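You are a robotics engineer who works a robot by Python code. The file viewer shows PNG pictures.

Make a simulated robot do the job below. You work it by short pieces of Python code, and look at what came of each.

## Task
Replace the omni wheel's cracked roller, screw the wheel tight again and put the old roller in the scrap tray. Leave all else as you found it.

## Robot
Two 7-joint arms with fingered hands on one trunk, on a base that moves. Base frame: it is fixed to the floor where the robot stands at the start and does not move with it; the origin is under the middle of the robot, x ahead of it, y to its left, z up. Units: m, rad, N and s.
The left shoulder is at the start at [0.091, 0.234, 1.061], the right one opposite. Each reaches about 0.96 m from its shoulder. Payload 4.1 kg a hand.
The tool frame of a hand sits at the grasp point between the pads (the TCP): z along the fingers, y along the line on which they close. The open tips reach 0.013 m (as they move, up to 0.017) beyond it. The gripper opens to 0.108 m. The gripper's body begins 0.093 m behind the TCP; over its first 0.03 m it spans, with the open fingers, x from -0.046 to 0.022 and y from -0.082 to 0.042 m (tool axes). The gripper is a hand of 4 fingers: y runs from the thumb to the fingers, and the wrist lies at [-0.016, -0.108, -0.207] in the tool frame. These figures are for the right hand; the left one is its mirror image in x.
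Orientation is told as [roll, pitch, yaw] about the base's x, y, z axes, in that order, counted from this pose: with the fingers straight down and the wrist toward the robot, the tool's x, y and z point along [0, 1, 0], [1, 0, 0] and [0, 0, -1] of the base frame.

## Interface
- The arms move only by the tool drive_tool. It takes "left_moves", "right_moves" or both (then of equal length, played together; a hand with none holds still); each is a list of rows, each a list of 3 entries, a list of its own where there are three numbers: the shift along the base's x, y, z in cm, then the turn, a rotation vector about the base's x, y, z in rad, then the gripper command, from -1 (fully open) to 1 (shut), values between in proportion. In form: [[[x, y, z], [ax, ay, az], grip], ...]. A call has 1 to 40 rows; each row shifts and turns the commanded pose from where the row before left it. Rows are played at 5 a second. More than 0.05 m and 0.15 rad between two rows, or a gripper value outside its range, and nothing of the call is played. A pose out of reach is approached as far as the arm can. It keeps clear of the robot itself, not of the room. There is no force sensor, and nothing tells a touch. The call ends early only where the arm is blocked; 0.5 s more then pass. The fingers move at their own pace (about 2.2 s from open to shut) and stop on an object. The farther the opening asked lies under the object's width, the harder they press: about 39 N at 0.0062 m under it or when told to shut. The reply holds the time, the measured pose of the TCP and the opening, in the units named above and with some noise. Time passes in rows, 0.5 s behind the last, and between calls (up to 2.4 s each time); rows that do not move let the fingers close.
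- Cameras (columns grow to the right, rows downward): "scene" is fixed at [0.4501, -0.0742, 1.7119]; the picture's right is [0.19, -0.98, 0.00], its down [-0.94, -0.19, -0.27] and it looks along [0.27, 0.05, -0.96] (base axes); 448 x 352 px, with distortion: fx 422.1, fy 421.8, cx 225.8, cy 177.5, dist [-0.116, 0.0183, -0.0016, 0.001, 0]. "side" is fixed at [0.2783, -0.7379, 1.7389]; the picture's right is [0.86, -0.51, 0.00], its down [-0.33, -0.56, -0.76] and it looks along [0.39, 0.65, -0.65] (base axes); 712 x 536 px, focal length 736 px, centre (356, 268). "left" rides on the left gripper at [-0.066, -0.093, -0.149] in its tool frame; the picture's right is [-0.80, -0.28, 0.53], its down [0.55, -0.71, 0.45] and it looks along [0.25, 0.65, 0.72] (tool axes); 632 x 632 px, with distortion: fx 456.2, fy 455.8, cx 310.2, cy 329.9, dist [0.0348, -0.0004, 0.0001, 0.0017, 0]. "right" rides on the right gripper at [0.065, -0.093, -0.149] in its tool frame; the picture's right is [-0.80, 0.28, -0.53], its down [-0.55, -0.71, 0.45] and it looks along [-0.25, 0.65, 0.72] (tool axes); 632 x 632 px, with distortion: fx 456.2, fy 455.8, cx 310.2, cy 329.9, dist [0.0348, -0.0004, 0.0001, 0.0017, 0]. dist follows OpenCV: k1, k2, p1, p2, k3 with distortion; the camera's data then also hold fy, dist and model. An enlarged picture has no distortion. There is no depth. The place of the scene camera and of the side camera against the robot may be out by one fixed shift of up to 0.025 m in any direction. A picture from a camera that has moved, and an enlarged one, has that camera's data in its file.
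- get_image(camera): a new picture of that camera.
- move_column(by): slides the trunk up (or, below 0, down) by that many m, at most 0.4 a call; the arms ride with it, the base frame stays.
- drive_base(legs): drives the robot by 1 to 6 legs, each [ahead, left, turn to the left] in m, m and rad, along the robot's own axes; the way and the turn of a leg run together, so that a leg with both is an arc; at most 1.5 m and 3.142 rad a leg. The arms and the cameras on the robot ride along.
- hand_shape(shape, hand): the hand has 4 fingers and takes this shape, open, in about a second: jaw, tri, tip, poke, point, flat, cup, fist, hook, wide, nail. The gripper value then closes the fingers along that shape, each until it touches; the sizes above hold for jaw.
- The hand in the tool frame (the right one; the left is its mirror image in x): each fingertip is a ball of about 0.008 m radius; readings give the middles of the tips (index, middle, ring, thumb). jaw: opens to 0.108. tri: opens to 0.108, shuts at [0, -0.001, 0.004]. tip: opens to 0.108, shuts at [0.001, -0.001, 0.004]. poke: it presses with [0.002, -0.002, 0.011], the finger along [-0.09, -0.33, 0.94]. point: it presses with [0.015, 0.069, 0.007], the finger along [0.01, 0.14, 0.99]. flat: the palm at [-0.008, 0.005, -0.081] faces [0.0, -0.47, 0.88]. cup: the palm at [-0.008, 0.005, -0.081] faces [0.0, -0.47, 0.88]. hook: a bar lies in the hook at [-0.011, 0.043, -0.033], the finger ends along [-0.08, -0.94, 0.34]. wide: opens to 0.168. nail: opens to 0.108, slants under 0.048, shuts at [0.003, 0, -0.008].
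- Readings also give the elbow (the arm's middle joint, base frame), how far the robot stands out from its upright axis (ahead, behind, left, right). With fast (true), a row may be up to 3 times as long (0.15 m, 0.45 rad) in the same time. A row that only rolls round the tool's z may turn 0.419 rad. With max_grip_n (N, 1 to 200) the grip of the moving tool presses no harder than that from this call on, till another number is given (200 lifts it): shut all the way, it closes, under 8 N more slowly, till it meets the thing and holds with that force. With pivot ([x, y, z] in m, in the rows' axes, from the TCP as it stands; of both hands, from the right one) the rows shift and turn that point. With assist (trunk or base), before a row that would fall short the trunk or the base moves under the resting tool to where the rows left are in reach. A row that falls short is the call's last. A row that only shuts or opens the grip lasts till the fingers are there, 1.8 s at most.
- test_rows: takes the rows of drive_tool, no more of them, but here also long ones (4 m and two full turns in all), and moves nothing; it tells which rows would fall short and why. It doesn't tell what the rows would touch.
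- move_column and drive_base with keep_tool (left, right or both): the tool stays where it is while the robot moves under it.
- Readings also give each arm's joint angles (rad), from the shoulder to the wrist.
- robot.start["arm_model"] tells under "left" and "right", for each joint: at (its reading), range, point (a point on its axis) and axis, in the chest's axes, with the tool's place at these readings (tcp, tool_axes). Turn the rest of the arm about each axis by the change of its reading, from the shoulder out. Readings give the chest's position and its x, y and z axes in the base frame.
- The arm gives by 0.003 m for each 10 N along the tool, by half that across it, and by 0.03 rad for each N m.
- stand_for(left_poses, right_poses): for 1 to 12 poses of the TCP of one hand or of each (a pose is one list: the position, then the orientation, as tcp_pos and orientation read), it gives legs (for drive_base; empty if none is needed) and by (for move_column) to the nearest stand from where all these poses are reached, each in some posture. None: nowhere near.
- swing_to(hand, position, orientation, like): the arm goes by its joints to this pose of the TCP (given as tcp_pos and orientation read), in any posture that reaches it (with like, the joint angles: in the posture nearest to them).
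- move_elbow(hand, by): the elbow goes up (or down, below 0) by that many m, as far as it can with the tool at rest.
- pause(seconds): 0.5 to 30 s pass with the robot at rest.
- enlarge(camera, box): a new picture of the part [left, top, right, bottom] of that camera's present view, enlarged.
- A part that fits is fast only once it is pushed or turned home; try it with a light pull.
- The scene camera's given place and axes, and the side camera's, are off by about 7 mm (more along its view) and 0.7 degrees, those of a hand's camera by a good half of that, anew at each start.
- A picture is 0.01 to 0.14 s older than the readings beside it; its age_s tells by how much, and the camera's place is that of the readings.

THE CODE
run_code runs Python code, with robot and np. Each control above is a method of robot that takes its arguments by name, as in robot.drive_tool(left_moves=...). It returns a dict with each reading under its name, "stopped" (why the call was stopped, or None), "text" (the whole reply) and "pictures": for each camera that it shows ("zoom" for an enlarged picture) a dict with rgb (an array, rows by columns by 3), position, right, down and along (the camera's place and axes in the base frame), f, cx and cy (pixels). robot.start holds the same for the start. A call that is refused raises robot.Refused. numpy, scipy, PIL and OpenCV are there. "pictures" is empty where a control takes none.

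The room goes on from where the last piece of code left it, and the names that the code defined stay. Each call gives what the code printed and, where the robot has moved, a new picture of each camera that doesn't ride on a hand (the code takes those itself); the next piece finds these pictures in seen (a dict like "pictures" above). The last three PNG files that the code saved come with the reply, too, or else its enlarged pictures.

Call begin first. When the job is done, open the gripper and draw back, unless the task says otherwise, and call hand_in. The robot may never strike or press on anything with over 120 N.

Request:
begin()

```text
The code runs in /workdir/runs/start0.
time: 0.0
left_tcp_pos: [0.6604, 0.1326, 0.9909]
left_orientation: [0.0, 0.001, -0.001]
left_opening: 0.1076
left_shape: jaw
left_fingertips: [[-0.0087, 0.0604, 0.0039], [0.0098, 0.0624, 0.0044], [0.0285, 0.0621, 0.0], [0.0079, -0.0611, 0.0023]]
left_joint angles: [1.4, 0.939, -0.962, 2.032, 1.094, -1.642, 1.304]
left_elbow: [0.4119, 0.4437, 1.0836]
right_tcp_pos: [0.5246, -0.297, 1.0396]
right_orientation: [0.001, 0.003, 0.0]
right_opening: 0.1077
right_shape: jaw
right_fingertips: [[0.009, 0.0609, 0.0036], [-0.0103, 0.0614, 0.0037], [-0.0287, 0.0614, -0.0006], [-0.0068, -0.0616, 0.0022]]
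right_joint angles: [1.1, 1.381, -0.372, 2.002, -1.74, 1.707, -2.342]
right_elbow: [0.271, -0.5716, 1.0945]
trunk travel left (down, up): [-0.55, 0.39]
robot x, y, heading: [0.0011, -0.0017, 0.002]
stands out: [0.743, 0.289, 0.515, 0.652]
chest position: [0.0041, -0.0011, 1.0432]
chest axes: [[1.0, 0.0, -0.004], [0.0, 1.0, 0.0008], [0.004, -0.0008, 1.0]]
at 0 s; pictures: scene, side
```

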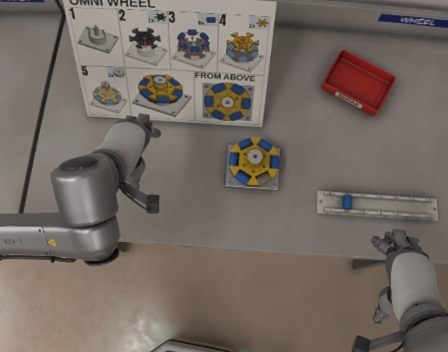

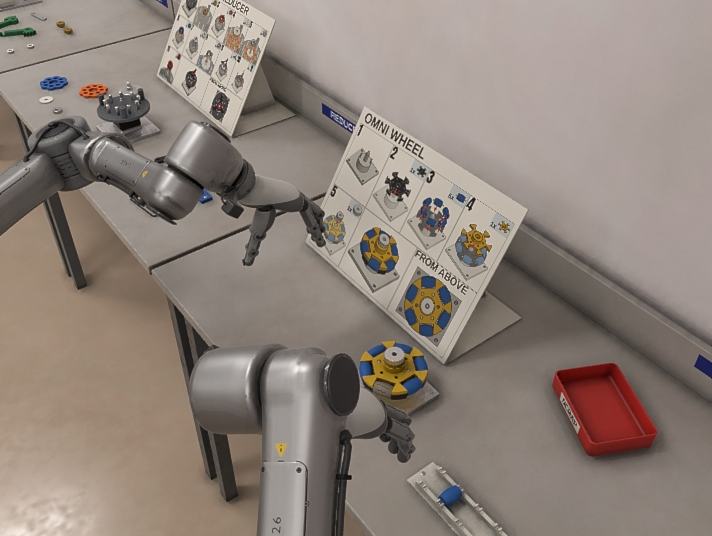

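```python
import numpy as np
from PIL import Image
print(robot.start.keys())
def save(p,name):
    Image.fromarray(np.asarray(p['rgb']).astype(np.uint8)).save(name)
r=robot.enlarge(camera='scene',box=[60,0,280,135]); save(r['pictures']['zoom'],'a.png')
r=robot.enlarge(camera='scene',box=[215,125,290,200]); save(r['pictures']['zoom'],'b.png')
r=robot.enlarge(camera='side',box=[345,325,450,420]); save(r['pictures']['zoom'],'c.png')
print(r['text'])
print({k:(v if k!='rgb' else v.shape) for k,v in r['pictures']['zoom'].items()})
print(robot.start['arm_model'])
```

```text
dict_keys(['stopped', 'text', 'time', 'left_tcp_pos', 'left_orientation', 'left_opening', 'left_shape', 'left_fingertips', 'left_joint angles', 'left_elbow', 'right_tcp_pos', 'right_orientation', 'right_opening', 'right_shape', 'right_fingertips', 'right_joint angles', 'right_elbow', 'trunk travel left (down, up)', 'robot x, y, heading', 'stands out', 'chest position', 'chest axes', 'pictures', 'arm_model'])
5.64 times; it has an f, cx and cy of its own
{'position': array([ 0.2783, -0.7379,  1.7389]), 'right': array([ 0.8605, -0.5095,  0.    ]), 'down': array([-0.3319, -0.5605, -0.7588]), 'along': array([ 0.3866,  0.6529, -0.6514]), 'f': 4154.4, 'cx': 121.9, 'cy': -321.6, 'age_s': 0.069, 'rgb': (536, 712, 3)}
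{'left': {'at': [1.39923, 0.93846, -0.96237, 2.03226, 1.09345, -1.64235, 1.30376], 'range': [[-1.15192, 2.96706], [-0.40143, 2.56563], [-2.56563, 2.56563], [0.03491, 2.51327], [-2.86234, 2.86234], [-2.00713, 2.00713], [-3.00197, 3.00197]], 'point': [[0.0658, 0.1665, 0.0004], [0.0871, 0.2347, 0.0177], [0.178, 0.3048, 0.0232], [0.4082, 0.444, 0.0444], [0.4562, 0.3487, 0.0725], [0.5433, 0.15, 0.1595], [0.5767, 0.15, 0.1158]], 'axis': [[0.0012, -0.9556, -0.2948], [0.167, -0.2905, 0.9422], [-0.791, -0.6099, -0.0479], [0.1995, -0.1831, -0.9626], [-0.1657, 0.9619, -0.2173], [-0.7662, -0.2643, -0.5857], [-0.6074, 0.0006, 0.7944]], 'slides': [False, False, False, False, False, False, False], 'tcp': [0.653, 0.1337, -0.0467], 'tool_axes': [[0.0, 1.0, -0.0007], [1.0, 0.0001, 0.007], [0.007, -0.0007, -1.0]]}, 'right': {'at': [1.09991, 1.38003, -0.3721, 2.00102, -1.74062, 1.70623, -2.34223], 'range': [[-1.15192, 2.96706], [-0.40143, 2.56563], [-2.56563, 2.56563], [0.03491, 2.51327], [-2.86234, 2.86234], [-2.00713, 2.00713], [-3.00197, 3.00197]], 'point': [[0.0658, -0.1649, 0.0007], [0.0851, -0.2349, 0.0122], [0.1333, -0.339, 0.0189], [0.2681, -0.5702, 0.0538], [0.3387, -0.5162, 0.119], [0.4063, -0.3112, 0.2088], [0.4397, -0.3112, 0.1651]], 'axis': [[-0.0012, -0.9551, 0.2963], [-0.4502, -0.264, -0.853], [0.4198, -0.9057, 0.0588], [-0.5704, -0.2129, 0.7933], [0.4665, 0.7109, 0.5263], [-0.5699, 0.6966, -0.4358], [0.6072, -0.0004, -0.7945]], 'slides': [False, False, False, False, False, False, False], 'tcp': [0.5159, -0.2951, 0.0025], 'tool_axes': [[-0.0004, 1.0, -0.0008], [1.0, 0.0004, 0.0068], [0.0068, -0.0008, -1.0]]}}
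at 0 s; pictures: a.png, b.png, c.png
```

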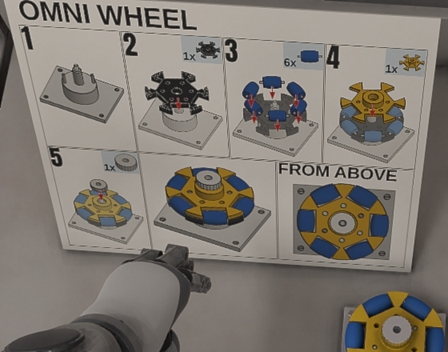

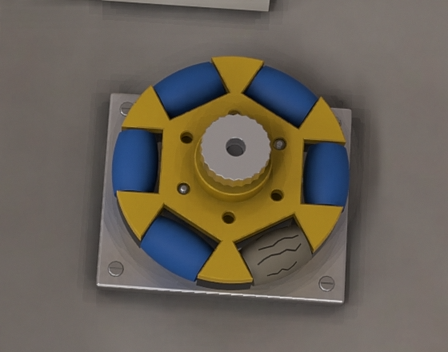

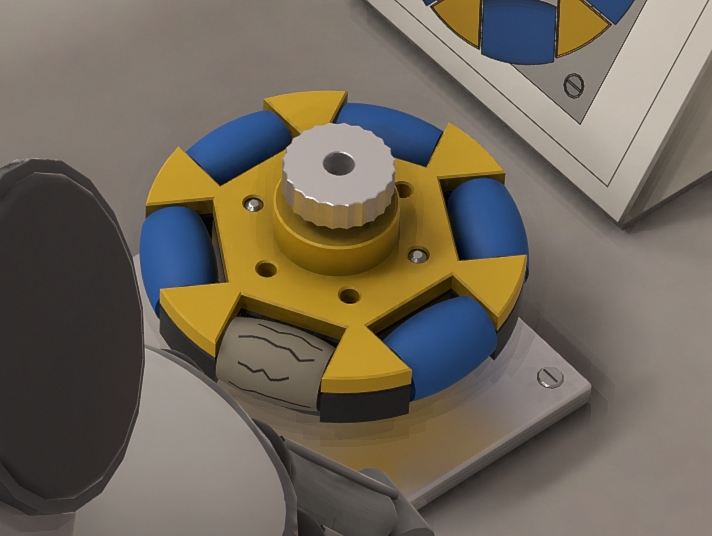

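```python
r=robot.enlarge(camera='side',box=[335,130,455,260]); save(r['pictures']['zoom'],'a.png')
r=robot.enlarge(camera='side',box=[400,180,520,300]); save(r['pictures']['zoom'],'b.png')
r=robot.enlarge(camera='side',box=[400,445,520,535]); save(r['pictures']['zoom'],'c.png')
```

```text
at 0 s; pictures: a.png, b.png, c.png
```

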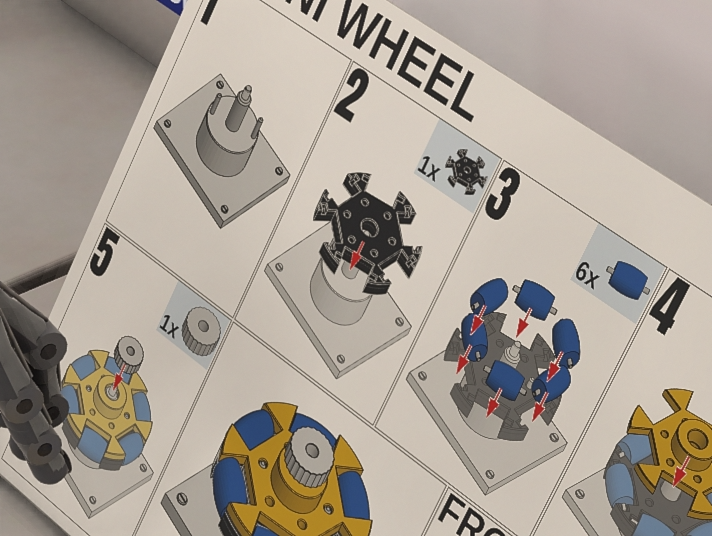

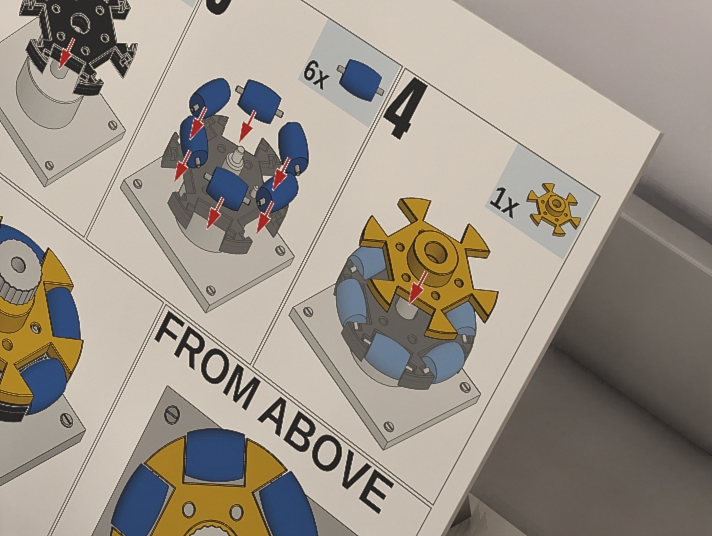

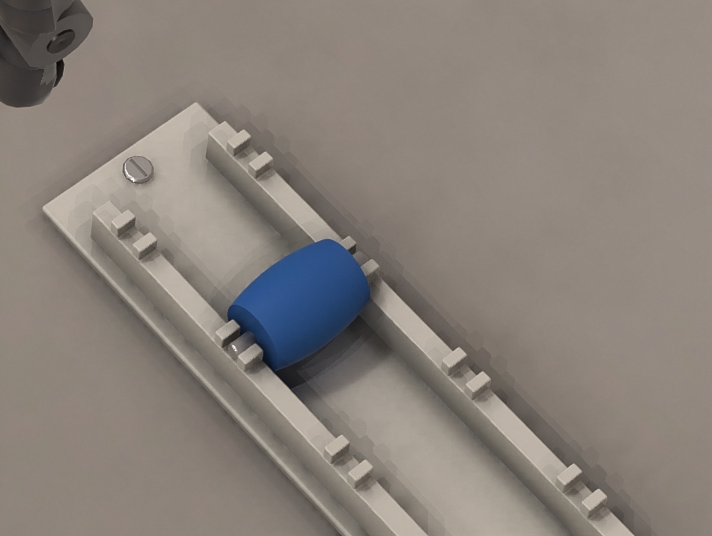

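```python
r=robot.enlarge(camera='scene',box=[70,5,170,80]); save(r['pictures']['zoom'],'a.png')
r=robot.enlarge(camera='scene',box=[165,5,265,80]); save(r['pictures']['zoom'],'b.png')
r=robot.enlarge(camera='scene',box=[310,170,390,235]); save(r['pictures']['zoom'],'c.png')
```

```text
at 0 s; pictures: a.png, b.png, c.png
```

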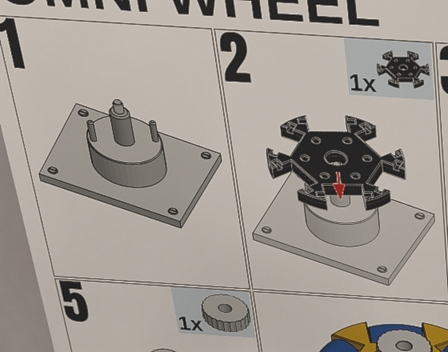

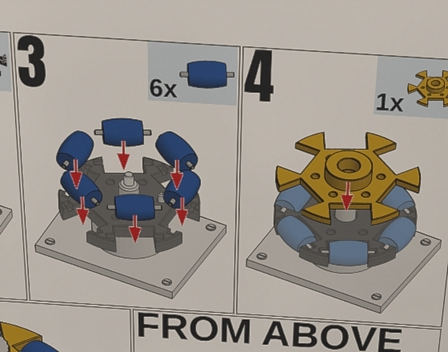

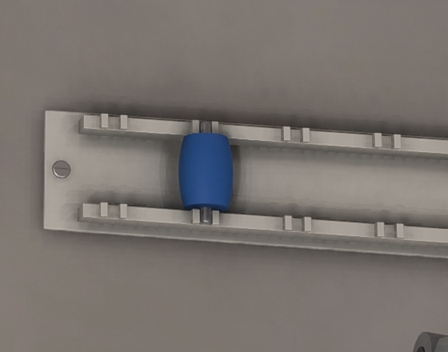

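```python
import cv2
from scipy.spatial.transform import Rotation as Rot
def ray(p,u,v):
    if 'dist' in p and p['dist'] is not None:
        K=np.array([[p['f'],0,p['cx']],[0,p.get('fy',p['f']),p['cy']],[0,0,1.]])
        x,y=cv2.undistortPoints(np.array([[[u,v]]],float),K,np.array(p['dist'],float))[0,0]
    else:
        x=(u-p['cx'])/p['f']; y=(v-p['cy'])/p.get('fy',p['f'])
    d=np.array(p['along'])+x*np.array(p['right'])+y*np.array(p['down'])
    return np.array(p['position'],float),d/np.linalg.norm(d)
def tri(obs):
    A=np.zeros((3,3));b=np.zeros(3);rs=[]
    for p,u,v in obs:
        o,d=ray(p,u,v);M=np.eye(3)-np.outer(d,d);A+=M;b+=M@o;rs.append((o,M))
    X=np.linalg.solve(A,b)
    return X,[float(np.linalg.norm(M@(X-o))) for o,M in rs]
def onz(p,u,v,z):
    o,d=ray(p,u,v);return o+d*(z-o[2])/d[2]
def proj(p,X):
    X=np.atleast_2d(X)-np.array(p['position'])
    c=np.stack([X@np.array(p['right']),X@np.array(p['down']),X@np.array(p['along'])],1)
    if 'dist' in p and p['dist'] is not None:
        K=np.array([[p['f'],0,p['cx']],[0,p.get('fy',p['f']),p['cy']],[0,0,1.]])
        return cv2.projectPoints(c,np.zeros(3),np.zeros(3),K,np.array(p['dist'],float))[0][:,0]
    return np.stack([p['cx']+p['f']*c[:,0]/c[:,2],p['cy']+p.get('fy',p['f'])*c[:,1]/c[:,2]],1)
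def zoom(cam,box,name=None):
    p=robot.enlarge(camera=cam,box=[int(round(b)) for b in box])['pictures']['zoom']
    if name: save(p,name)
    return p
np.set_printoptions(precision=4,suppress=True,linewidth=150)
S1=zoom('scene',[215,125,290,200]);D1=zoom('side',[345,325,450,420])
S2=zoom('scene',[310,170,390,235]);D2=zoom('side',[400,445,520,535])
print('nut',tri([(S1,235,147),(D1,339,162)]))
print('pinL',tri([(S1,183,188),(D1,253,204)]))
print('pinR',tri([(S1,280,144),(D1,419,256)]))
print('screw',tri([(S2,61,169),(D2,138,168)]))
print('roller',tri([(S2,206,171),(D2,299,303)]))
print('old roller',tri([(S1,277,255),(D1,274,362)]))
print('plate screw?',onz(S1,327,283,0.76),onz(D1,550,377,0.76))
print({k:(v if k!='rgb' else v.shape) for k,v in robot.start['pictures']['scene'].items()})
a=robot.get_image(camera='right')['pictures']['right'];save(a,'a.png')
b=robot.get_image(camera='left')['pictures']['left'];save(b,'b.png')
print({k:(v if k!='rgb' else v.shape) for k,v in a.items()})
```

```text
nut (array([ 0.7414, -0.0787,  0.8698]), [0.0013091062357917824, 0.0013091062357921059])
pinL (array([ 0.7263, -0.0587,  0.8419]), [0.0017124260999236557, 0.0017124260999237483])
pinR (array([ 0.7567, -0.0991,  0.8412]), [0.0014603595848588318, 0.0014603595848587867])
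screw (array([ 0.691 , -0.2426,  0.7893]), [0.0023625774052085345, 0.002362577405208496])
roller (array([ 0.6985, -0.2997,  0.8006]), [0.0027225421319358348, 0.002722542131935957])
old roller (array([ 0.7042, -0.1068,  0.835 ]), [0.0025181157747792447, 0.002518115774779386])
plate screw? [ 0.7193 -0.1372  0.76  ] [ 0.8054 -0.1019  0.76  ]
{'position': array([ 0.4501, -0.0742,  1.7119]), 'right': array([ 0.1937, -0.9811,  0.    ]), 'down': array([-0.9436, -0.1863, -0.2737]), 'along': array([ 0.2685,  0.053 , -0.9618]), 'f': 422.1, 'cx': 225.8, 'cy': 177.5, 'fy': 421.8, 'dist': array([-0.116 ,  0.0183, -0.0016,  0.001 ,  0.    ]), 'model': 'radial', 'age_s': 0.085, 'rgb': (352, 448, 3)}
{'position': array([ 0.4303, -0.2313,  1.19  ]), 'right': array([ 0.2841, -0.7981,  0.5314]), 'down': array([-0.7065, -0.5489, -0.4468]), 'along': array([ 0.6482, -0.2484, -0.7198]), 'f': 456.2, 'cx': 310.2, 'cy': 329.9, 'fy': 455.8, 'dist': array([ 0.0348, -0.0004,  0.0001,  0.0017,  0.    ]), 'model': 'radial', 'age_s': 0.098, 'rgb': (632, 632, 3)}
at 0 s; pictures: a.png, b.png
```

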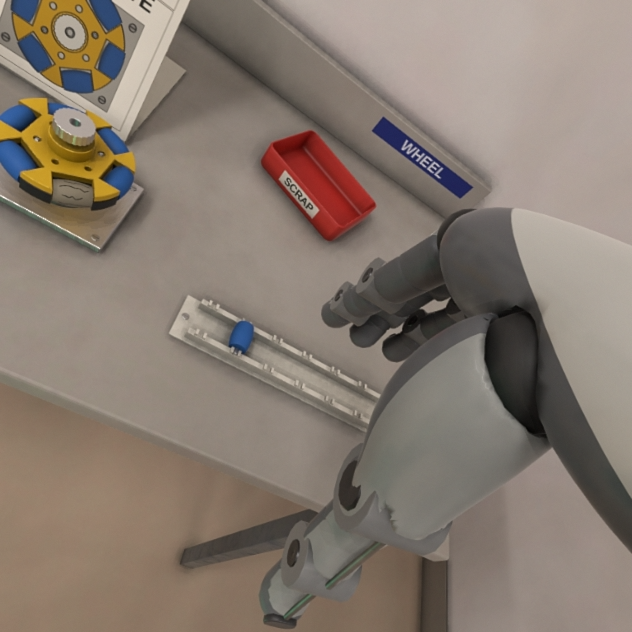

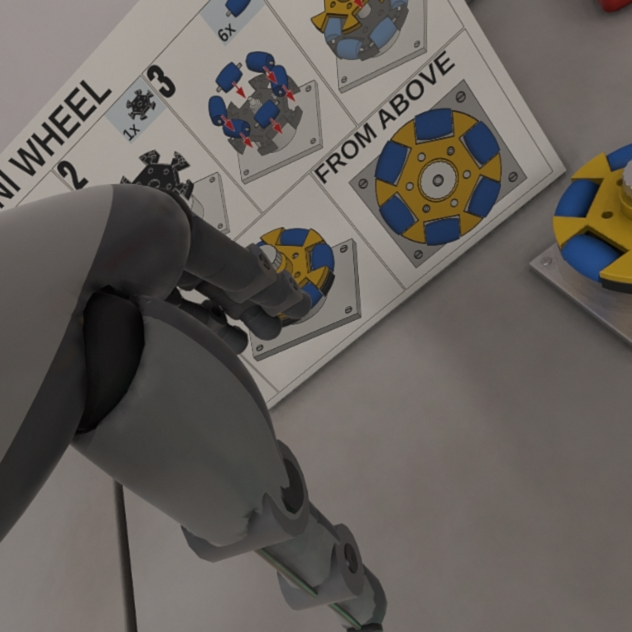

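```python
R0=np.array([[0,1,0],[1,0,0],[0,0,-1.]]).T
def Rof(rpy): return Rot.from_euler('xyz',rpy).as_matrix()@R0
def rpyof(R): return Rot.from_matrix(R@R0.T).as_euler('xyz')
last=dict(robot.start)
grip={'left':-1.,'right':-1.}
def upd(r):
    global last
    if 'left_tcp_pos' in r: last=r
    return r
def pose(h): return np.array(last[h+'_tcp_pos'],float),Rof(last[h+'_orientation'])
def mkrows(p0,Ra,p1,Rb,g,step=0.03,astep=0.12,n=None):
    dp=np.array(p1)-p0; rv=Rot.from_matrix(Rb@Ra.T).as_rotvec()
    if n is None: n=max(1,int(np.ceil(max(np.linalg.norm(dp)/step,np.linalg.norm(rv)/astep))))
    return [[(dp/n*100).tolist(),(rv/n).tolist(),float(g)] for i in range(n)]
def show(h,r=None):
    r=r or last
    print(h,'t',r['time'],'pos',np.array(r[h+'_tcp_pos']),'ori',np.array(r[h+'_orientation']),'open',r[h+'_opening'],'stop',r.get('stopped'))
def play(h,rows,**kw):
    for i in range(0,len(rows),40):
        r=upd(robot.drive_tool(**{h+'_moves':rows[i:i+40]},**kw))
        if r['stopped']: print('STOPPED',r['stopped']);break
    grip[h]=rows[-1][2]
    return r
def goto(h,p,rpy=None,g=None,step=0.03,astep=0.12,quiet=False,**kw):
    p0,Ra=pose(h)
    Rb=Ra if rpy is None else Rof(rpy)
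    g=grip[h] if g is None else g
    r=play(h,mkrows(p0,Ra,p,Rb,g,step,astep),**kw)
    if not quiet: show(h)
    return r
def img(cam,name=None):
    r=robot.get_image(camera=cam);p=r['pictures'][cam]
    if name: save(p,name)
    return p
r=goto('left',[0.55,0.30,1.02],[0,0,0])
print(r['text']); print(r['pictures'].keys())
p0,Ra=pose('right')
for sgn in (1,-1):
    rows=mkrows(p0,Ra,[0.741,-0.079,0.865],Rof([0,0,0]),-1,n=1)+[[[0,0,0],[0,0,sgn*0.2],-1]]*16
    print(robot.test_rows(right_moves=rows)['text'])
```

```text
left t 2.6 pos [0.5506 0.3012 1.021 ] ori [ 0.001  0.001 -0.001] open 0.1076 stop None
time: 2.6
left_tcp_pos: [0.5506, 0.3012, 1.021]
left_orientation: [0.001, 0.001, -0.001]
left_opening: 0.1076
left_shape: jaw
left_fingertips: [[-0.0087, 0.0604, 0.0039], [0.0098, 0.0624, 0.0044], [0.0285, 0.0621, 0.0], [0.0079, -0.0611, 0.0023]]
left_joint angles: [1.19, 1.504, -0.702, 2.354, 1.374, -1.491, 1.162]
left_elbow: [0.2431, 0.5777, 1.1254]
right_tcp_pos: [0.5243, -0.2962, 1.0418]
right_orientation: [0.001, 0.003, 0.0]
right_opening: 0.1077
right_shape: jaw
right_fingertips: [[0.009, 0.0609, 0.0036], [-0.0103, 0.0614, 0.0037], [-0.0287, 0.0614, -0.0006], [-0.0068, -0.0616, 0.0022]]
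right_joint angles: [1.103, 1.379, -0.374, 1.997, -1.74, 1.709, -2.344]
right_elbow: [0.2747, -0.5703, 1.0944]
left joints allow a turn about the tool's z of: [3.84, -2.443]
trunk travel left (down, up): [-0.55, 0.39]
robot x, y, heading: [0.0011, -0.0017, 0.002]
stands out: [0.632, 0.289, 0.647, 0.65]
chest position: [0.0042, -0.0005, 1.0426]
chest axes: [[1.0, 0.0001, -0.0034], [-0.0001, 1.0, 0.0001], [0.0034, -0.0001, 1.0]]
dict_keys([])
right hand would fall short: row 5, 6, 7, 8, 9, 10, 11, 12, 13, 14, 15, 16, 17 (row 5: joint 7 at its end (1 is at the shoulder); short by 0.0 m and 0.192 rad; no clear posture reaches the last pose from here; it does with the base 0.2 m ahead and 0.0 to the left; it does with the tool turned by [0.035, -0.524, 0.0] rad about the base axes; with assist the robot looks for a place from which the rows are in reach)
right fingertips at the last pose, as now bent (base frame): [[0.68, -0.091, 0.861], [0.677, -0.072, 0.861], [0.676, -0.054, 0.865], [0.8, -0.068, 0.863]]
right hand would fall short: row 11, 12, 13, 14, 15, 16, 17 (row 11: joint 4, 6 at its end (1 is at the shoulder); short by 0.001 m and 0.105 rad; no clear posture reaches the last pose from here; it does with the base 0.2 m ahead and 0.0 to the left; it does with the tool turned by [-0.035, -0.524, 0.0] rad about the base axes; with assist the robot looks for a place from which the rows are in reach)
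right fingertips at the last pose, as now bent (base frame): [[0.678, -0.084, 0.861], [0.679, -0.065, 0.861], [0.68, -0.047, 0.865], [0.801, -0.075, 0.863]]
at 3 s; pictures: scene, side
```

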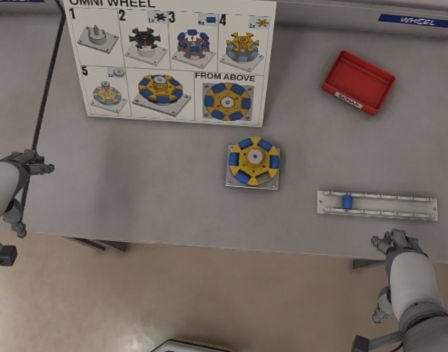

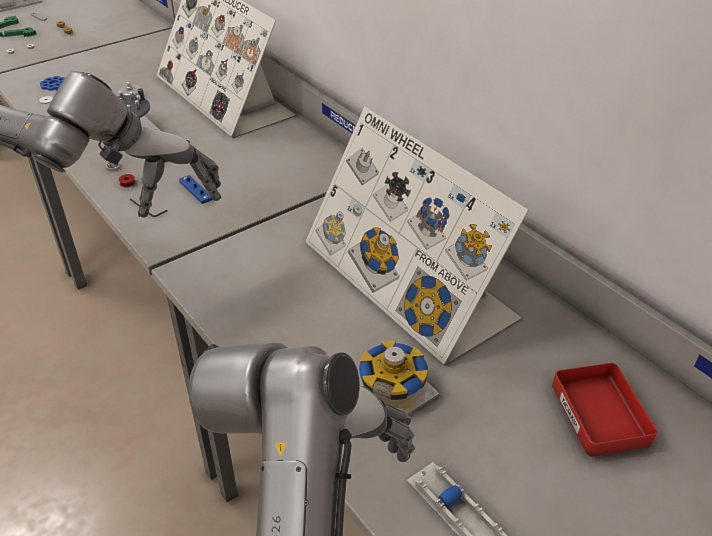

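```python
views=[]
def view(h,name=None):
    r=robot.get_image(camera=h);p=r['pictures'][h];p['tcp']=pose(h)
    views.append(p)
    if name: save(p,name)
    print('view',len(views)-1, [k for k in r.keys()][:8])
    return p
goto('right',[0.70,-0.10,0.98],[0,0,0]);view('right','a.png')
goto('right',[0.735,-0.085,0.93],[0,0,0]);view('right','b.png')
print(last['text'])
```

```text
right t 5.1 pos [ 0.6999 -0.0981  0.9798] ori [-0.002  0.004  0.001] open 0.1077 stop None
view 0 ['stopped', 'text', 'taken', 'pictures']
right t 6.8 pos [ 0.7352 -0.0868  0.9308] ori [-0.002 -0.007  0.002] open 0.1077 stop None
view 1 ['stopped', 'text', 'taken', 'pictures']
time: 6.8
left_tcp_pos: [0.5507, 0.2999, 1.021]
left_orientation: [0.0, 0.001, -0.001]
left_opening: 0.1076
left_shape: jaw
left_fingertips: [[-0.0087, 0.0604, 0.0039], [0.0098, 0.0624, 0.0044], [0.0285, 0.0621, 0.0], [0.0079, -0.0611, 0.0023]]
left_joint angles: [1.194, 1.51, -0.709, 2.358, 1.375, -1.487, 1.164]
left_elbow: [0.2446, 0.5813, 1.1246]
right_tcp_pos: [0.7352, -0.0868, 0.9308]
right_orientation: [-0.002, -0.007, 0.002]
right_opening: 0.1077
right_shape: jaw
right_fingertips: [[0.009, 0.0609, 0.0036], [-0.0103, 0.0614, 0.0037], [-0.0287, 0.0614, -0.0006], [-0.0068, -0.0616, 0.0022]]
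right_joint angles: [1.361, 0.703, -0.799, 1.412, -2.222, 1.536, -2.316]
right_elbow: [0.4504, -0.3757, 1.0453]
right joints allow a turn about the tool's z of: [1.745, -0.524]
trunk travel left (down, up): [-0.55, 0.39]
robot x, y, heading: [0.0011, -0.0017, 0.002]
stands out: [0.817, 0.289, 0.648, 0.456]
chest position: [0.0049, 0.0005, 1.0413]
chest axes: [[1.0, 0.0, -0.0043], [0.0, 1.0, -0.0009], [0.0043, 0.0009, 1.0]]
at 7 s; pictures: scene, side, a.png, b.png
```

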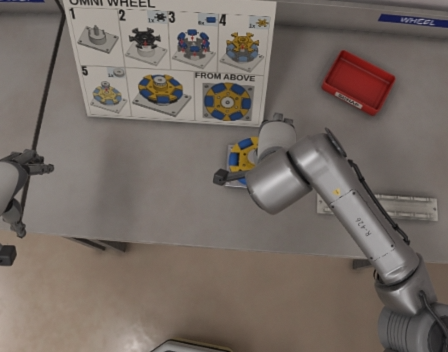

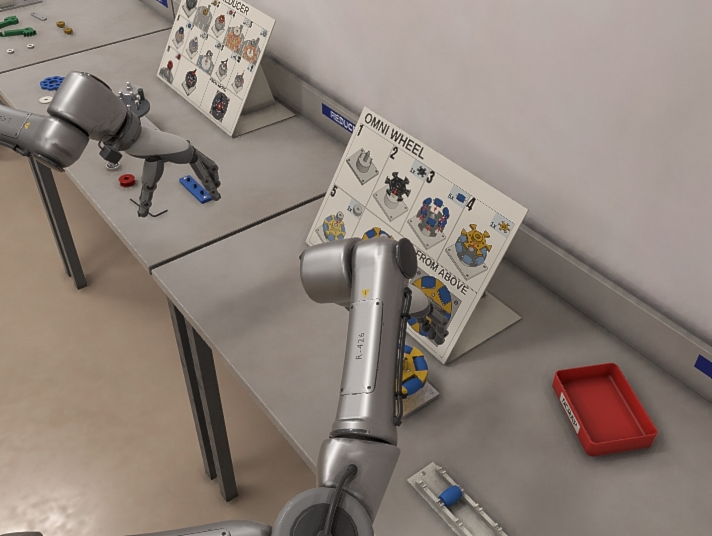

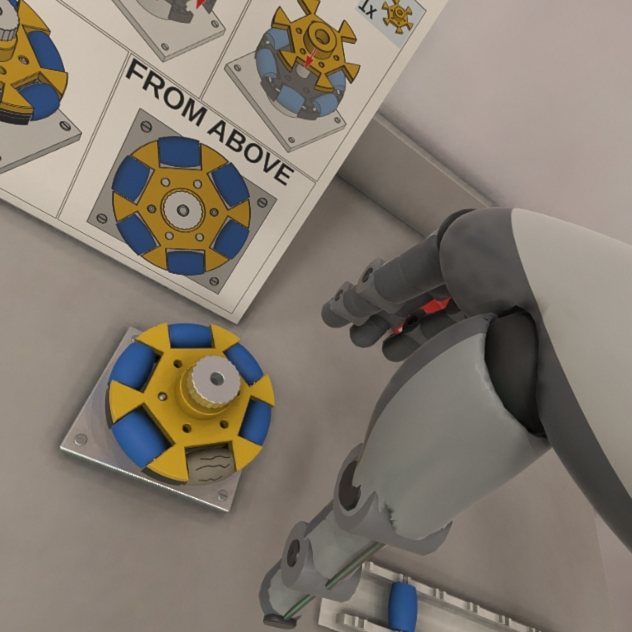

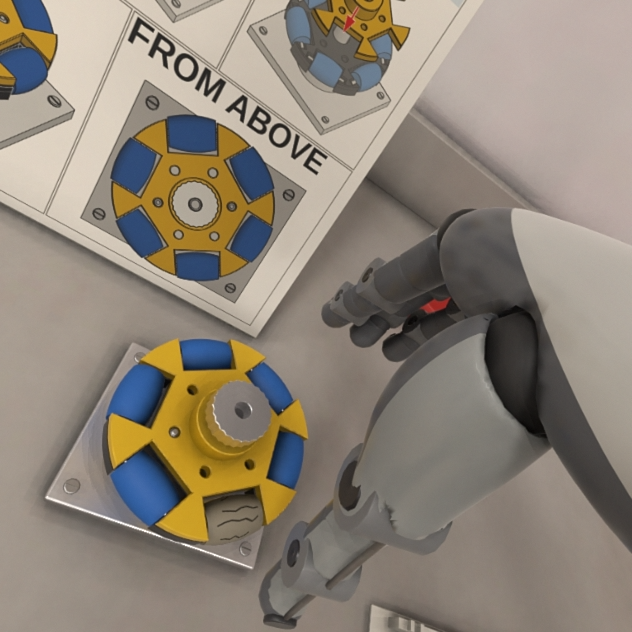

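```python
for i in range(5):
    r=robot.get_image(camera='right');p=r['pictures']['right'];print(p['position'],p['along'],p['right'],r['taken'])
for i in range(5):
    r=upd(robot.pause(seconds=0.5));show('right')
print(r['text'])
```

```text
[ 0.64   -0.0217  1.0787] [ 0.6536 -0.2518 -0.7137] [ 0.2803 -0.7953  0.5374] 
[ 0.64   -0.0217  1.0787] [ 0.6536 -0.2518 -0.7137] [ 0.2803 -0.7953  0.5374] 
[ 0.64   -0.0217  1.0787] [ 0.6536 -0.2518 -0.7137] [ 0.2803 -0.7953  0.5374] 
[ 0.64   -0.0217  1.0787] [ 0.6536 -0.2518 -0.7137] [ 0.2803 -0.7953  0.5374] 
[ 0.64   -0.0217  1.0787] [ 0.6536 -0.2518 -0.7137] [ 0.2803 -0.7953  0.5374] 
right t 7.3 pos [ 0.7352 -0.0869  0.9309] ori [-0.002 -0.007  0.002] open 0.1077 stop None
right t 7.8 pos [ 0.7352 -0.0868  0.9309] ori [-0.002 -0.007  0.002] open 0.1077 stop None
right t 8.3 pos [ 0.7352 -0.0868  0.9309] ori [-0.002 -0.007  0.002] open 0.1077 stop None
right t 8.8 pos [ 0.7352 -0.0868  0.9309] ori [-0.002 -0.007  0.002] open 0.1077 stop None
right t 9.4 pos [ 0.7352 -0.0868  0.9309] ori [-0.002 -0.007  0.002] open 0.1077 stop None
time: 9.4
left_tcp_pos: [0.5507, 0.2999, 1.021]
left_orientation: [0.0, 0.001, -0.001]
left_opening: 0.1076
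left_shape: jaw
left_fingertips: [[-0.0087, 0.0604, 0.0039], [0.0098, 0.0624, 0.0044], [0.0285, 0.0621, 0.0], [0.0079, -0.0611, 0.0023]]
left_joint angles: [1.194, 1.51, -0.709, 2.358, 1.375, -1.487, 1.164]
left_elbow: [0.2446, 0.5813, 1.1246]
right_tcp_pos: [0.7352, -0.0868, 0.9309]
right_orientation: [-0.002, -0.007, 0.002]
right_opening: 0.1077
right_shape: jaw
right_fingertips: [[0.009, 0.0609, 0.0036], [-0.0103, 0.0614, 0.0037], [-0.0287, 0.0614, -0.0006], [-0.0068, -0.0616, 0.0022]]
right_joint angles: [1.361, 0.703, -0.799, 1.412, -2.222, 1.536, -2.316]
right_elbow: [0.4509, -0.3714, 1.0457]
trunk travel left (down, up): [-0.55, 0.39]
robot x, y, heading: [0.0011, -0.0017, 0.002]
stands out: [0.817, 0.289, 0.648, 0.456]
chest position: [0.005, 0.0005, 1.0413]
chest axes: [[1.0, 0.0, -0.0043], [0.0, 1.0, -0.001], [0.0043, 0.001, 1.0]]
at 9 s; pictures: scene, side
```

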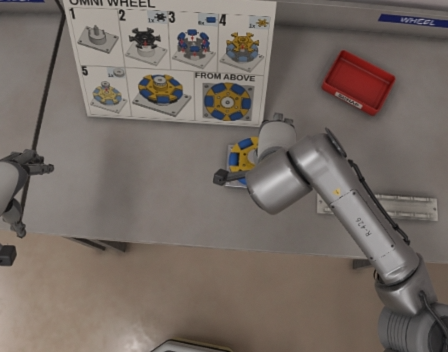

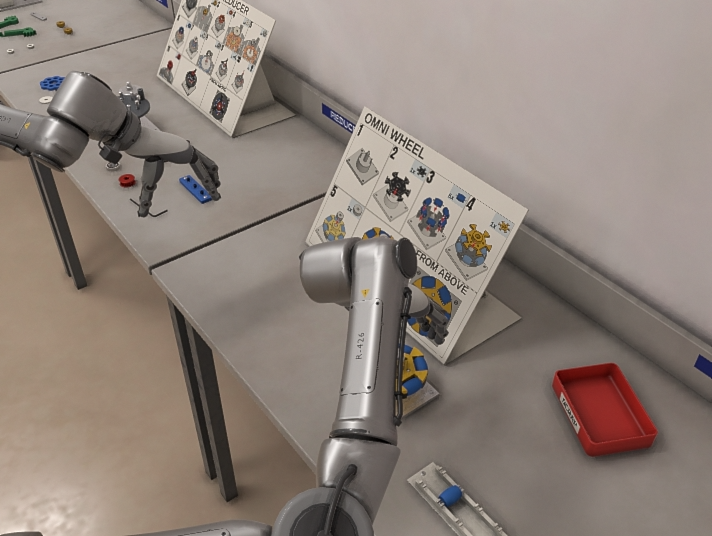

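```python
def fine(h,p,rpy,g=None,it=2,tol=0.0003,**kw):
    goto(h,p,rpy,g,quiet=True,**kw)
    for i in range(it):
        p0,Ra=pose(h)
        if np.linalg.norm(p0-p)<tol and np.linalg.norm(Rot.from_matrix(Rof(rpy)@Ra.T).as_rotvec())<0.003: break
        goto(h,p,rpy,g,quiet=True)
    show(h)
def view(h,name=None):
    upd(robot.pause(seconds=0.5))
    r=robot.get_image(camera=h);p=r['pictures'][h];p['tcp']=pose(h);p['h']=h
    views.append(p)
    if name: save(p,name)
    return p
views=[]
view('right')
P=[([0.73,-0.06,0.94],[0,0,0.45]),([0.72,-0.11,0.94],[0,0,-0.5]),([0.73,-0.12,0.95],[0,0,-1.1]),([0.74,-0.10,0.95],[0,-0.3,-0.6]),([0.72,-0.13,0.93],[0,-0.45,0]),([0.71,-0.13,0.95],[0.35,-0.1,0.1]),([0.72,-0.08,0.97],[-0.25,0.1,0]),([0.68,-0.13,0.93],[0,0,0])]
for p,o in P:
    goto('right',p,o);view('right')
def sheet(ps,name,cols=3,sz=500):
    ims=[cv2.resize(np.asarray(p['rgb'] if isinstance(p,dict) else p).astype(np.uint8),(sz,sz),interpolation=cv2.INTER_AREA) for p in ps]
    while len(ims)%cols: ims.append(np.zeros_like(ims[0]))
    Image.fromarray(np.vstack([np.hstack(ims[i:i+cols]) for i in range(0,len(ims),cols)])).save(name)
sheet(views,'a.png',3,420)
```

```text
right t 11.1 pos [ 0.7303 -0.0593  0.9394] ori [ 0.003 -0.001  0.447] open 0.1077 stop None
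right t 13.6 pos [ 0.7185 -0.1096  0.9396] ori [ 0.002 -0.002 -0.499] open 0.1077 stop None
right t 15.7 pos [ 0.7322 -0.119   0.9505] ori [-0.003  0.004 -1.111] open 0.1077 stop None
right t 17.6 pos [ 0.7402 -0.0985  0.9496] ori [-0.006 -0.301 -0.602] open 0.1077 stop None
right t 19.7 pos [ 0.7198 -0.1327  0.9309] ori [ 0.001 -0.455  0.001] open 0.1077 stop None
right t 21.7 pos [ 0.7109 -0.1292  0.9495] ori [ 0.351 -0.098  0.099] open 0.1077 stop None
right t 24.0 pos [ 0.7181 -0.082   0.9695] ori [-0.248  0.099  0.003] open 0.1077 stop None
right t 25.6 pos [ 0.6785 -0.1301  0.9318] ori [0.001 0.003 0.   ] open 0.1077 stop None
at 26 s; pictures: scene, side, a.png
```

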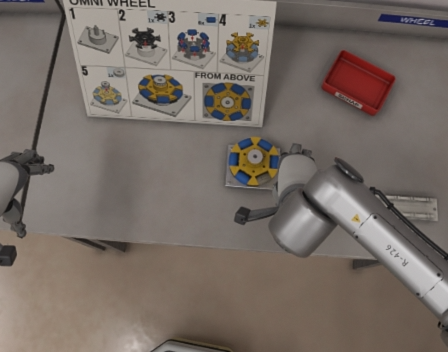

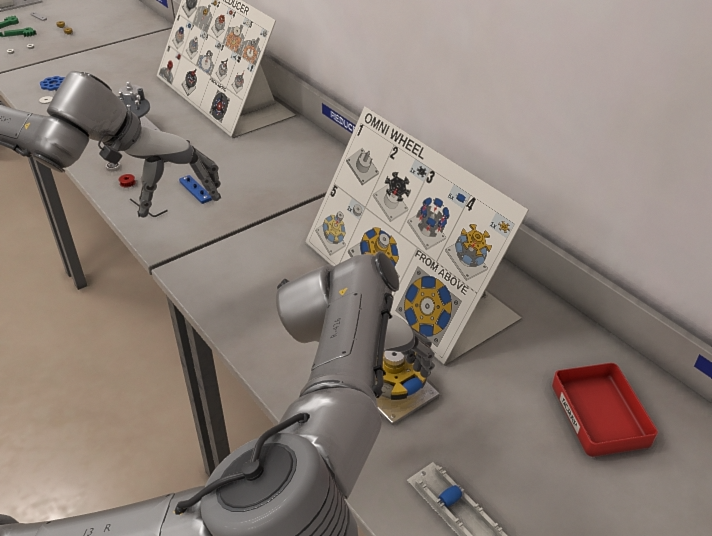

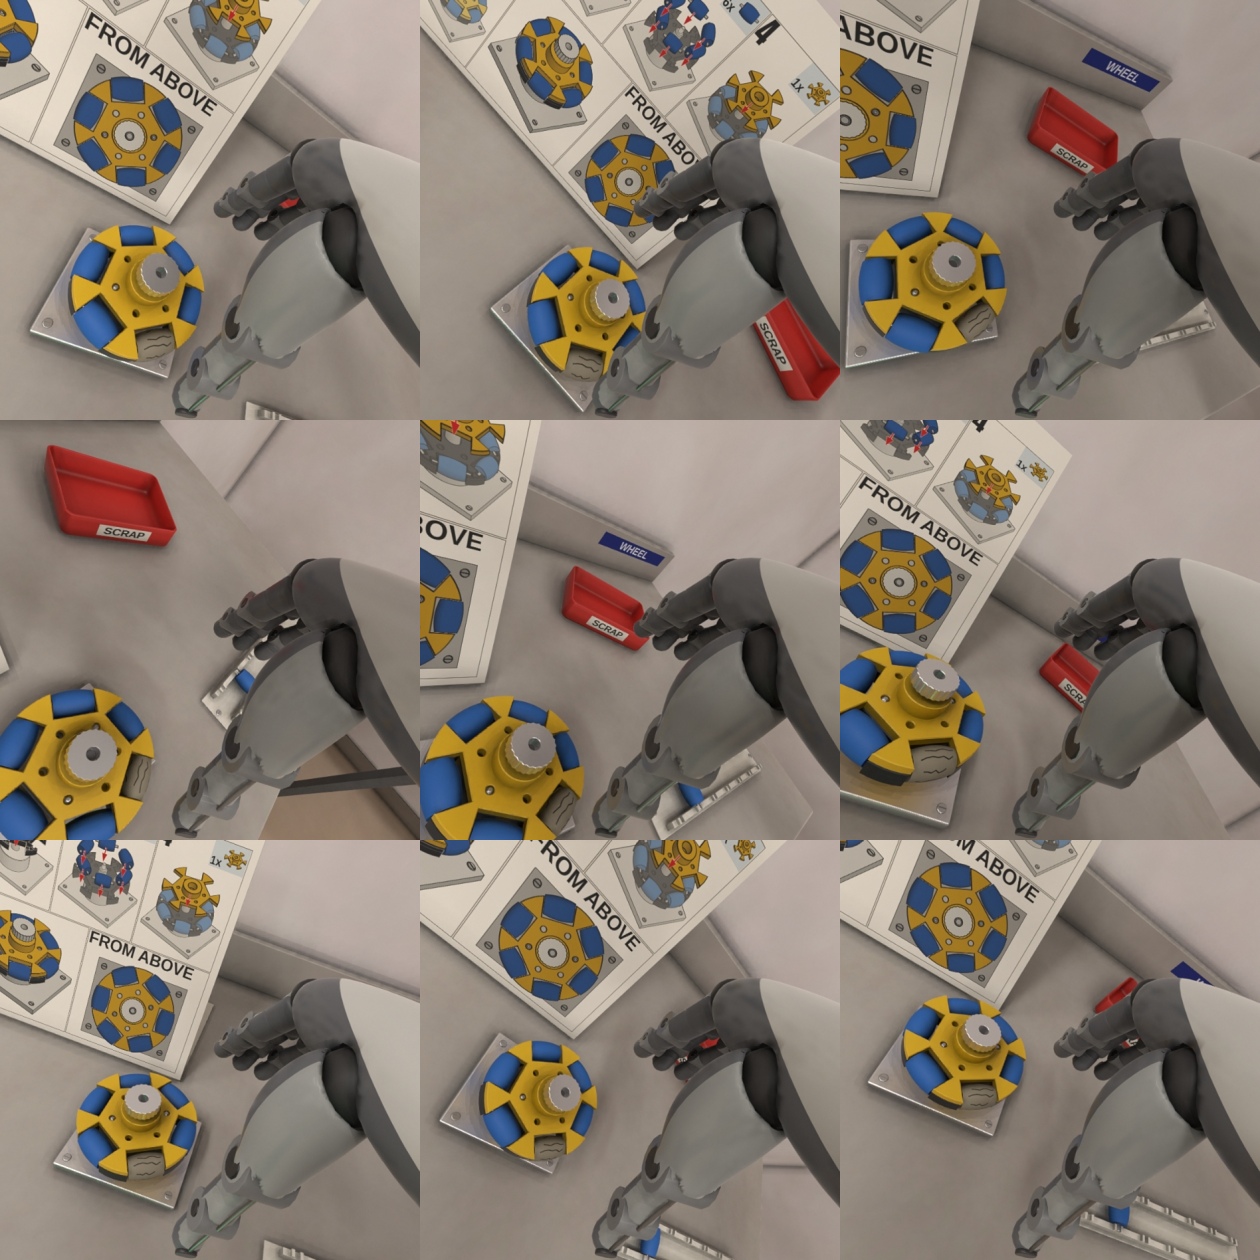

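```python
from scipy.optimize import least_squares
CAL={'left':np.zeros(6),'right':np.zeros(6)}
def corr(p,c):
    q=dict(p);Rc=np.stack([p['right'],p['down'],p['along']],1)
    Rn=Rc@Rot.from_rotvec(c[:3]).as_matrix()
    q['position']=np.array(p['position'])+Rc@c[3:];q['right'],q['down'],q['along']=Rn.T
    return q
def norm_pts(p,uv):
    K=np.array([[p['f'],0,p['cx']],[0,p.get('fy',p['f']),p['cy']],[0,0,1.]])
    d=np.array(p['dist'],float) if p.get('dist') is not None else np.zeros(5)
    return cv2.undistortPoints(np.array(uv,float).reshape(-1,1,2),K,d)[:,0]
def matches(vs):
    sift=cv2.SIFT_create(contrastThreshold=0.02);F=[]
    for p in vs:
        g=cv2.cvtColor(np.asarray(p['rgb']).astype(np.uint8),cv2.COLOR_RGB2GRAY)
        g=cv2.resize(g,None,fx=2,fy=2,interpolation=cv2.INTER_CUBIC)
        k,d=sift.detectAndCompute(g,None);F.append((np.array([x.pt for x in k])/2-0.25-0.125,d))
    M=[]
    bf=cv2.BFMatcher()
    for i in range(len(vs)):
        for j in range(i+1,len(vs)):
            for m,n in bf.knnMatch(F[i][1],F[j][1],k=2):
                if m.distance<0.7*n.distance:
                    a=F[i][0][m.queryIdx];b=F[j][0][m.trainIdx]
                    if np.linalg.norm(a-b)<3: continue
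                    X,e=tri([(vs[i],*a),(vs[j],*b)])
                    if e[0]<0.004 and 0.6<X[0]<1.15 and 0.76<X[2]<1.1: M.append((i,j,a,b))
    return M
def calib(vs,M):
    I=np.array([m[0] for m in M]);J=np.array([m[1] for m in M])
    A=np.array([norm_pts(vs[m[0]],m[2])[0] for m in M]);B=np.array([norm_pts(vs[m[1]],m[3])[0] for m in M])
    A=np.c_[A,np.ones(len(A))];B=np.c_[B,np.ones(len(B))]
    def res(c):
        q=[corr(p,c) for p in vs]
        Rs=np.array([np.stack([p['right'],p['down'],p['along']],1) for p in q]);Ps=np.array([p['position'] for p in q])
        da=np.einsum('nij,nj->ni',Rs[I],A);db=np.einsum('nij,nj->ni',Rs[J],B)
        t=Ps[J]-Ps[I];t/=np.linalg.norm(t,axis=1)[:,None]
        e=np.einsum('ni,ni->n',t,np.cross(da,db))
        w=np.sqrt((np.cross(t,da)**2).sum(1)+(np.cross(t,db)**2).sum(1))
        return e/w*456
    s=least_squares(res,np.zeros(6),loss='cauchy',f_scale=0.3,x_scale=[.01]*3+[.003]*3)
    print('n',len(M),'med before',np.median(abs(res(np.zeros(6)))),'after',np.median(abs(res(s.x))),s.x)
    cov=np.linalg.inv(s.jac.T@s.jac)*0.3**2;print('sd',np.sqrt(np.diag(cov)))
    r=res(s.x)
    for i in range(len(vs)): 
        k=(I==i)|(J==i);print(i,k.sum(),np.median(abs(r[k])) if k.any() else None)
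    return s.x
M=matches(views);CAL['right']=calib(views,M)
```

```text
n 6740 med before 1.5914063609114977 after 0.654335527705673 [-0.0129 -0.0091 -0.0012 -0.0021 -0.0065 -0.004 ]
sd [0.0002 0.0003 0.0002 0.0001 0.0001 0.0001]
0 2265 0.9551167904927309
1 1986 0.4439193793323938
2 988 1.1172936988607791
3 244 1.4892175604695859
4 1115 1.2626774471625666
5 1664 0.6318716558310125
6 2008 0.37897940048501483
7 2001 0.4568873500674479
8 1209 0.674111018742892
at 26 s; pictures: none, as the robot has not moved
```

```python
def calib2(vs,M,c0,sp=0.0005,sr=0.002):
    I=np.array([m[0] for m in M]);J=np.array([m[1] for m in M])
    A=np.array([norm_pts(vs[m[0]],m[2])[0] for m in M]);B=np.array([norm_pts(vs[m[1]],m[3])[0] for m in M])
    A=np.c_[A,np.ones(len(A))];B=np.c_[B,np.ones(len(B))]
    n=len(vs)
    def mk(x): return [corr(p,x[:6]+x[6+6*i:12+6*i]) for i,p in enumerate(vs)]
    def r1(x):
        q=mk(x)
        Rs=np.array([np.stack([p['right'],p['down'],p['along']],1) for p in q]);Ps=np.array([p['position'] for p in q])
        da=np.einsum('nij,nj->ni',Rs[I],A);db=np.einsum('nij,nj->ni',Rs[J],B)
        t=Ps[J]-Ps[I];t/=np.linalg.norm(t,axis=1)[:,None]
        e=np.einsum('ni,ni->n',t,np.cross(da,db))
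        w=np.sqrt((np.cross(t,da)**2).sum(1)+(np.cross(t,db)**2).sum(1))
        return e/w*456
    def res(x):
        e=r1(x);e=np.sign(e)*np.sqrt(np.log1p((e/0.3)**2))*0.5
        return np.r_[e,(x[6:].reshape(-1,6)/np.array([sr]*3+[sp]*3)).ravel(),x[:6]/np.array([.008]*3+[.004]*3)]
    s=least_squares(res,np.r_[c0,np.zeros(6*n)],x_scale=np.tile([.01]*3+[.003]*3,n+1),max_nfev=60)
    print('med',np.median(abs(r1(s.x))),s.x[:6]);print(s.x[6:].reshape(-1,6)*1000)
    print('sd',np.sqrt(np.diag(np.linalg.inv(s.jac.T@s.jac)))[:6])
    return s.x[:6],mk(s.x)
c,VR=calib2(views,M,CAL['right'])
for p in views:
    P,R=p['tcp'];print(R.T@(p['position']-P),R.T@p['along'])
```

```text
med 0.1257894061400347 [-0.0022 -0.0041  0.0009 -0.005  -0.0014 -0.003 ]
[[ 1.6762 -0.4233  1.1986 -0.2201 -1.2605  0.2178]
 [-0.082  -0.5373  0.2334 -0.2513  0.6299 -0.9684]
 [ 0.1275  2.4055 -2.1749  0.4103  0.1801  0.5931]
 [-0.9161 -0.9909 -0.2215 -0.0094  0.2771 -0.2196]
 [ 0.7938  0.6857  1.9021 -0.1117 -0.2379 -0.5018]
 [ 0.7793 -0.9124 -2.4071  0.6009  0.0254  0.5141]
 [-0.9442  0.5621  2.0438 -0.1158  0.7977 -0.1267]
 [-0.5492 -0.7331  0.7862  0.0287  0.0071  0.0768]
 [-1.0225 -0.3203 -1.3046 -0.4111 -0.439   0.3676]]
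sd [0.0019 0.0022 0.002  0.0006 0.0007 0.0013]
[ 0.065  -0.094  -0.1486] [-0.2518  0.648   0.7189]
[ 0.0661 -0.0917 -0.1494] [-0.2504  0.6499  0.7177]
[ 0.066  -0.0934 -0.1492] [-0.25    0.6485  0.7191]
[ 0.0662 -0.0934 -0.1487] [-0.2513  0.6495  0.7178]
[ 0.0647 -0.0936 -0.1489] [-0.2481  0.6505  0.7178]
[ 0.0674 -0.0936 -0.1491] [-0.2493  0.6501  0.7178]
[ 0.0669 -0.0926 -0.1497] [-0.2495  0.649   0.7187]
[ 0.0654 -0.0939 -0.1505] [-0.2504  0.6491  0.7183]
[ 0.0656 -0.0933 -0.1498] [-0.248   0.6493  0.7189]
at 26 s; pictures: none, as the robot has not moved
```

```python
def mount(vs):
    t=np.mean([p['tcp'][1].T@(p['position']-p['tcp'][0]) for p in vs],0)
    Rm=Rot.from_matrix([p['tcp'][1].T@np.stack([p['right'],p['down'],p['along']],1) for p in vs]).mean().as_matrix()
    return t,Rm
MT={'right':mount(views)}
def fromtcp(p,h):
    q=dict(p);P,R=p['tcp'];t,Rm=MT[h];q['position']=P+R@t;q['right'],q['down'],q['along']=(R@Rm).T;return q
v2=[fromtcp(p,'right') for p in views]
c2,VR2=calib2(v2,M,c)
for p,q in zip(views,v2): 
    Rc=np.stack([p['right'],p['down'],p['along']],1)
    print(Rc.T@(q['position']-p['position'])*1000, Rot.from_matrix(Rc.T@np.stack([q['right'],q['down'],q['along']],1)).as_rotvec()*1000)
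```

```text
med 0.12548105911808854 [-0.0021 -0.0037 -0.0003 -0.005  -0.0007 -0.0018]
[[-0.5037  1.0176  0.179  -0.2129  0.1979  0.6014]
 [ 0.4785  0.1647 -0.7548  0.1079 -0.0406 -0.1729]
 [-1.4931  2.0883  1.2537  0.2066 -0.2348  0.6828]
 [-1.0907 -0.796   1.5218 -0.241   0.0005 -0.0302]
 [ 1.6403  0.1024 -1.7862  0.3085  0.15   -0.161 ]
 [ 1.6646 -1.845   0.6388 -0.6412 -0.2039 -0.117 ]
 [-0.5634  0.0488 -0.1431 -0.0634  0.1143 -0.2711]
 [-0.5305  0.2663 -0.7693  0.4978  0.2377 -0.7944]
 [ 0.2661 -1.2767 -0.1613 -0.0403 -0.2301  0.2335]]
sd [0.0017 0.0021 0.0019 0.0006 0.0007 0.0012]
[-0.1344 -1.3655 -0.2516] [ 2.2127 -0.9171  1.1161]
[-0.3855  1.2459 -0.9215] [-0.3769 -0.9203  1.1131]
[ 0.1619 -0.1662  0.0095] [ 0.988   0.6115 -3.5217]
[ 0.5907 -0.2053 -0.2533] [ 0.4761 -1.4451 -0.8451]
[-0.644  -1.0537 -0.4217] [-2.0711  0.7834  2.2054]
[1.4532 0.4947 0.4175] [-1.1715 -0.0855 -3.2233]
[0.3741 1.1989 0.0352] [0.2366 0.5045 2.403 ]
[-0.8783 -0.1773  1.1089] [ 0.4325 -0.362   1.7415]
[-0.5356  0.0202  0.2761] [-0.7264  1.8306 -0.9889]
at 26 s; pictures: none, as the robot has not moved
```

```python
CAL['right']=c2
def cam(p): return corr(fromtcp(p,p['h']),CAL[p['h']])
def ortho(p,c,z,half,n=400):
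    # picture: up=+x, right=-y
    s=np.linspace(half,-half,n);X,Y=np.meshgrid(c[0]+s,c[1]+s,indexing='ij')
    uv=proj(p,np.c_[X.ravel(),Y.ravel(),np.full(X.size,z)]).reshape(n,n,2).astype(np.float32)
    return cv2.remap(np.asarray(p['rgb']).astype(np.uint8),uv[...,0],uv[...,1],cv2.INTER_CUBIC)
def grid(im,half,stp=0.005,circ=()):
    im=im.copy();n=im.shape[0];k=(n-1)/2/half;o=im.copy()
    for i in range(-int(half/stp),int(half/stp)+1):
        a=int(round((n-1)/2+i*stp*k));col=(255,0,0) if i==0 else (0,255,0)
        cv2.line(o,(a,0),(a,n),col,1);cv2.line(o,(0,a),(n,a),col,1)
    im=cv2.addWeighted(im,0.7,o,0.3,0)
    for r in circ: cv2.circle(im,(int((n-1)/2*16),)*2,int(r*k*16),(255,0,255),1,cv2.LINE_AA,4)
    return im
def sweep(vs,c,zs,half,n=160,mask=None):
    out=[]
    for z in zs:
        G=[]
        for p in vs:
            g=ortho(p,c,z,half,n).astype(float).mean(2);g=cv2.GaussianBlur(g,(0,0),1.5)
            e=np.hypot(cv2.Sobel(g,cv2.CV_64F,1,0),cv2.Sobel(g,cv2.CV_64F,0,1))
            if mask is not None: e=e[mask]
            e=e.ravel()-e.mean();G.append(e/np.linalg.norm(e))
        out.append(np.linalg.norm(np.mean(G,0)))
    return zs[int(np.argmax(out))],max(out)
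zn=sweep(VR2,[0.741,-0.079],np.arange(0.855,0.885,0.0003),0.02);print(zn)
zp=sweep(VR2,[0.741,-0.079],np.arange(0.825,0.85,0.0003),0.06,300);print(zp)
sheet([grid(ortho(p,[0.741,-0.079],zn[0],0.025),0.025) for p in VR2],'a.png',3,400)
sheet([grid(ortho(VR2[i],[0.741,-0.079],zp[0],0.065,650),0.065,0.01) for i in (0,2,3,7)],'b.png',2,650)
```

```text
(np.float64(0.881999999999997), np.float64(0.682405621047624))
(np.float64(0.8498999999999972), np.float64(0.5868490158246927))
at 26 s; pictures: a.png, b.png
```

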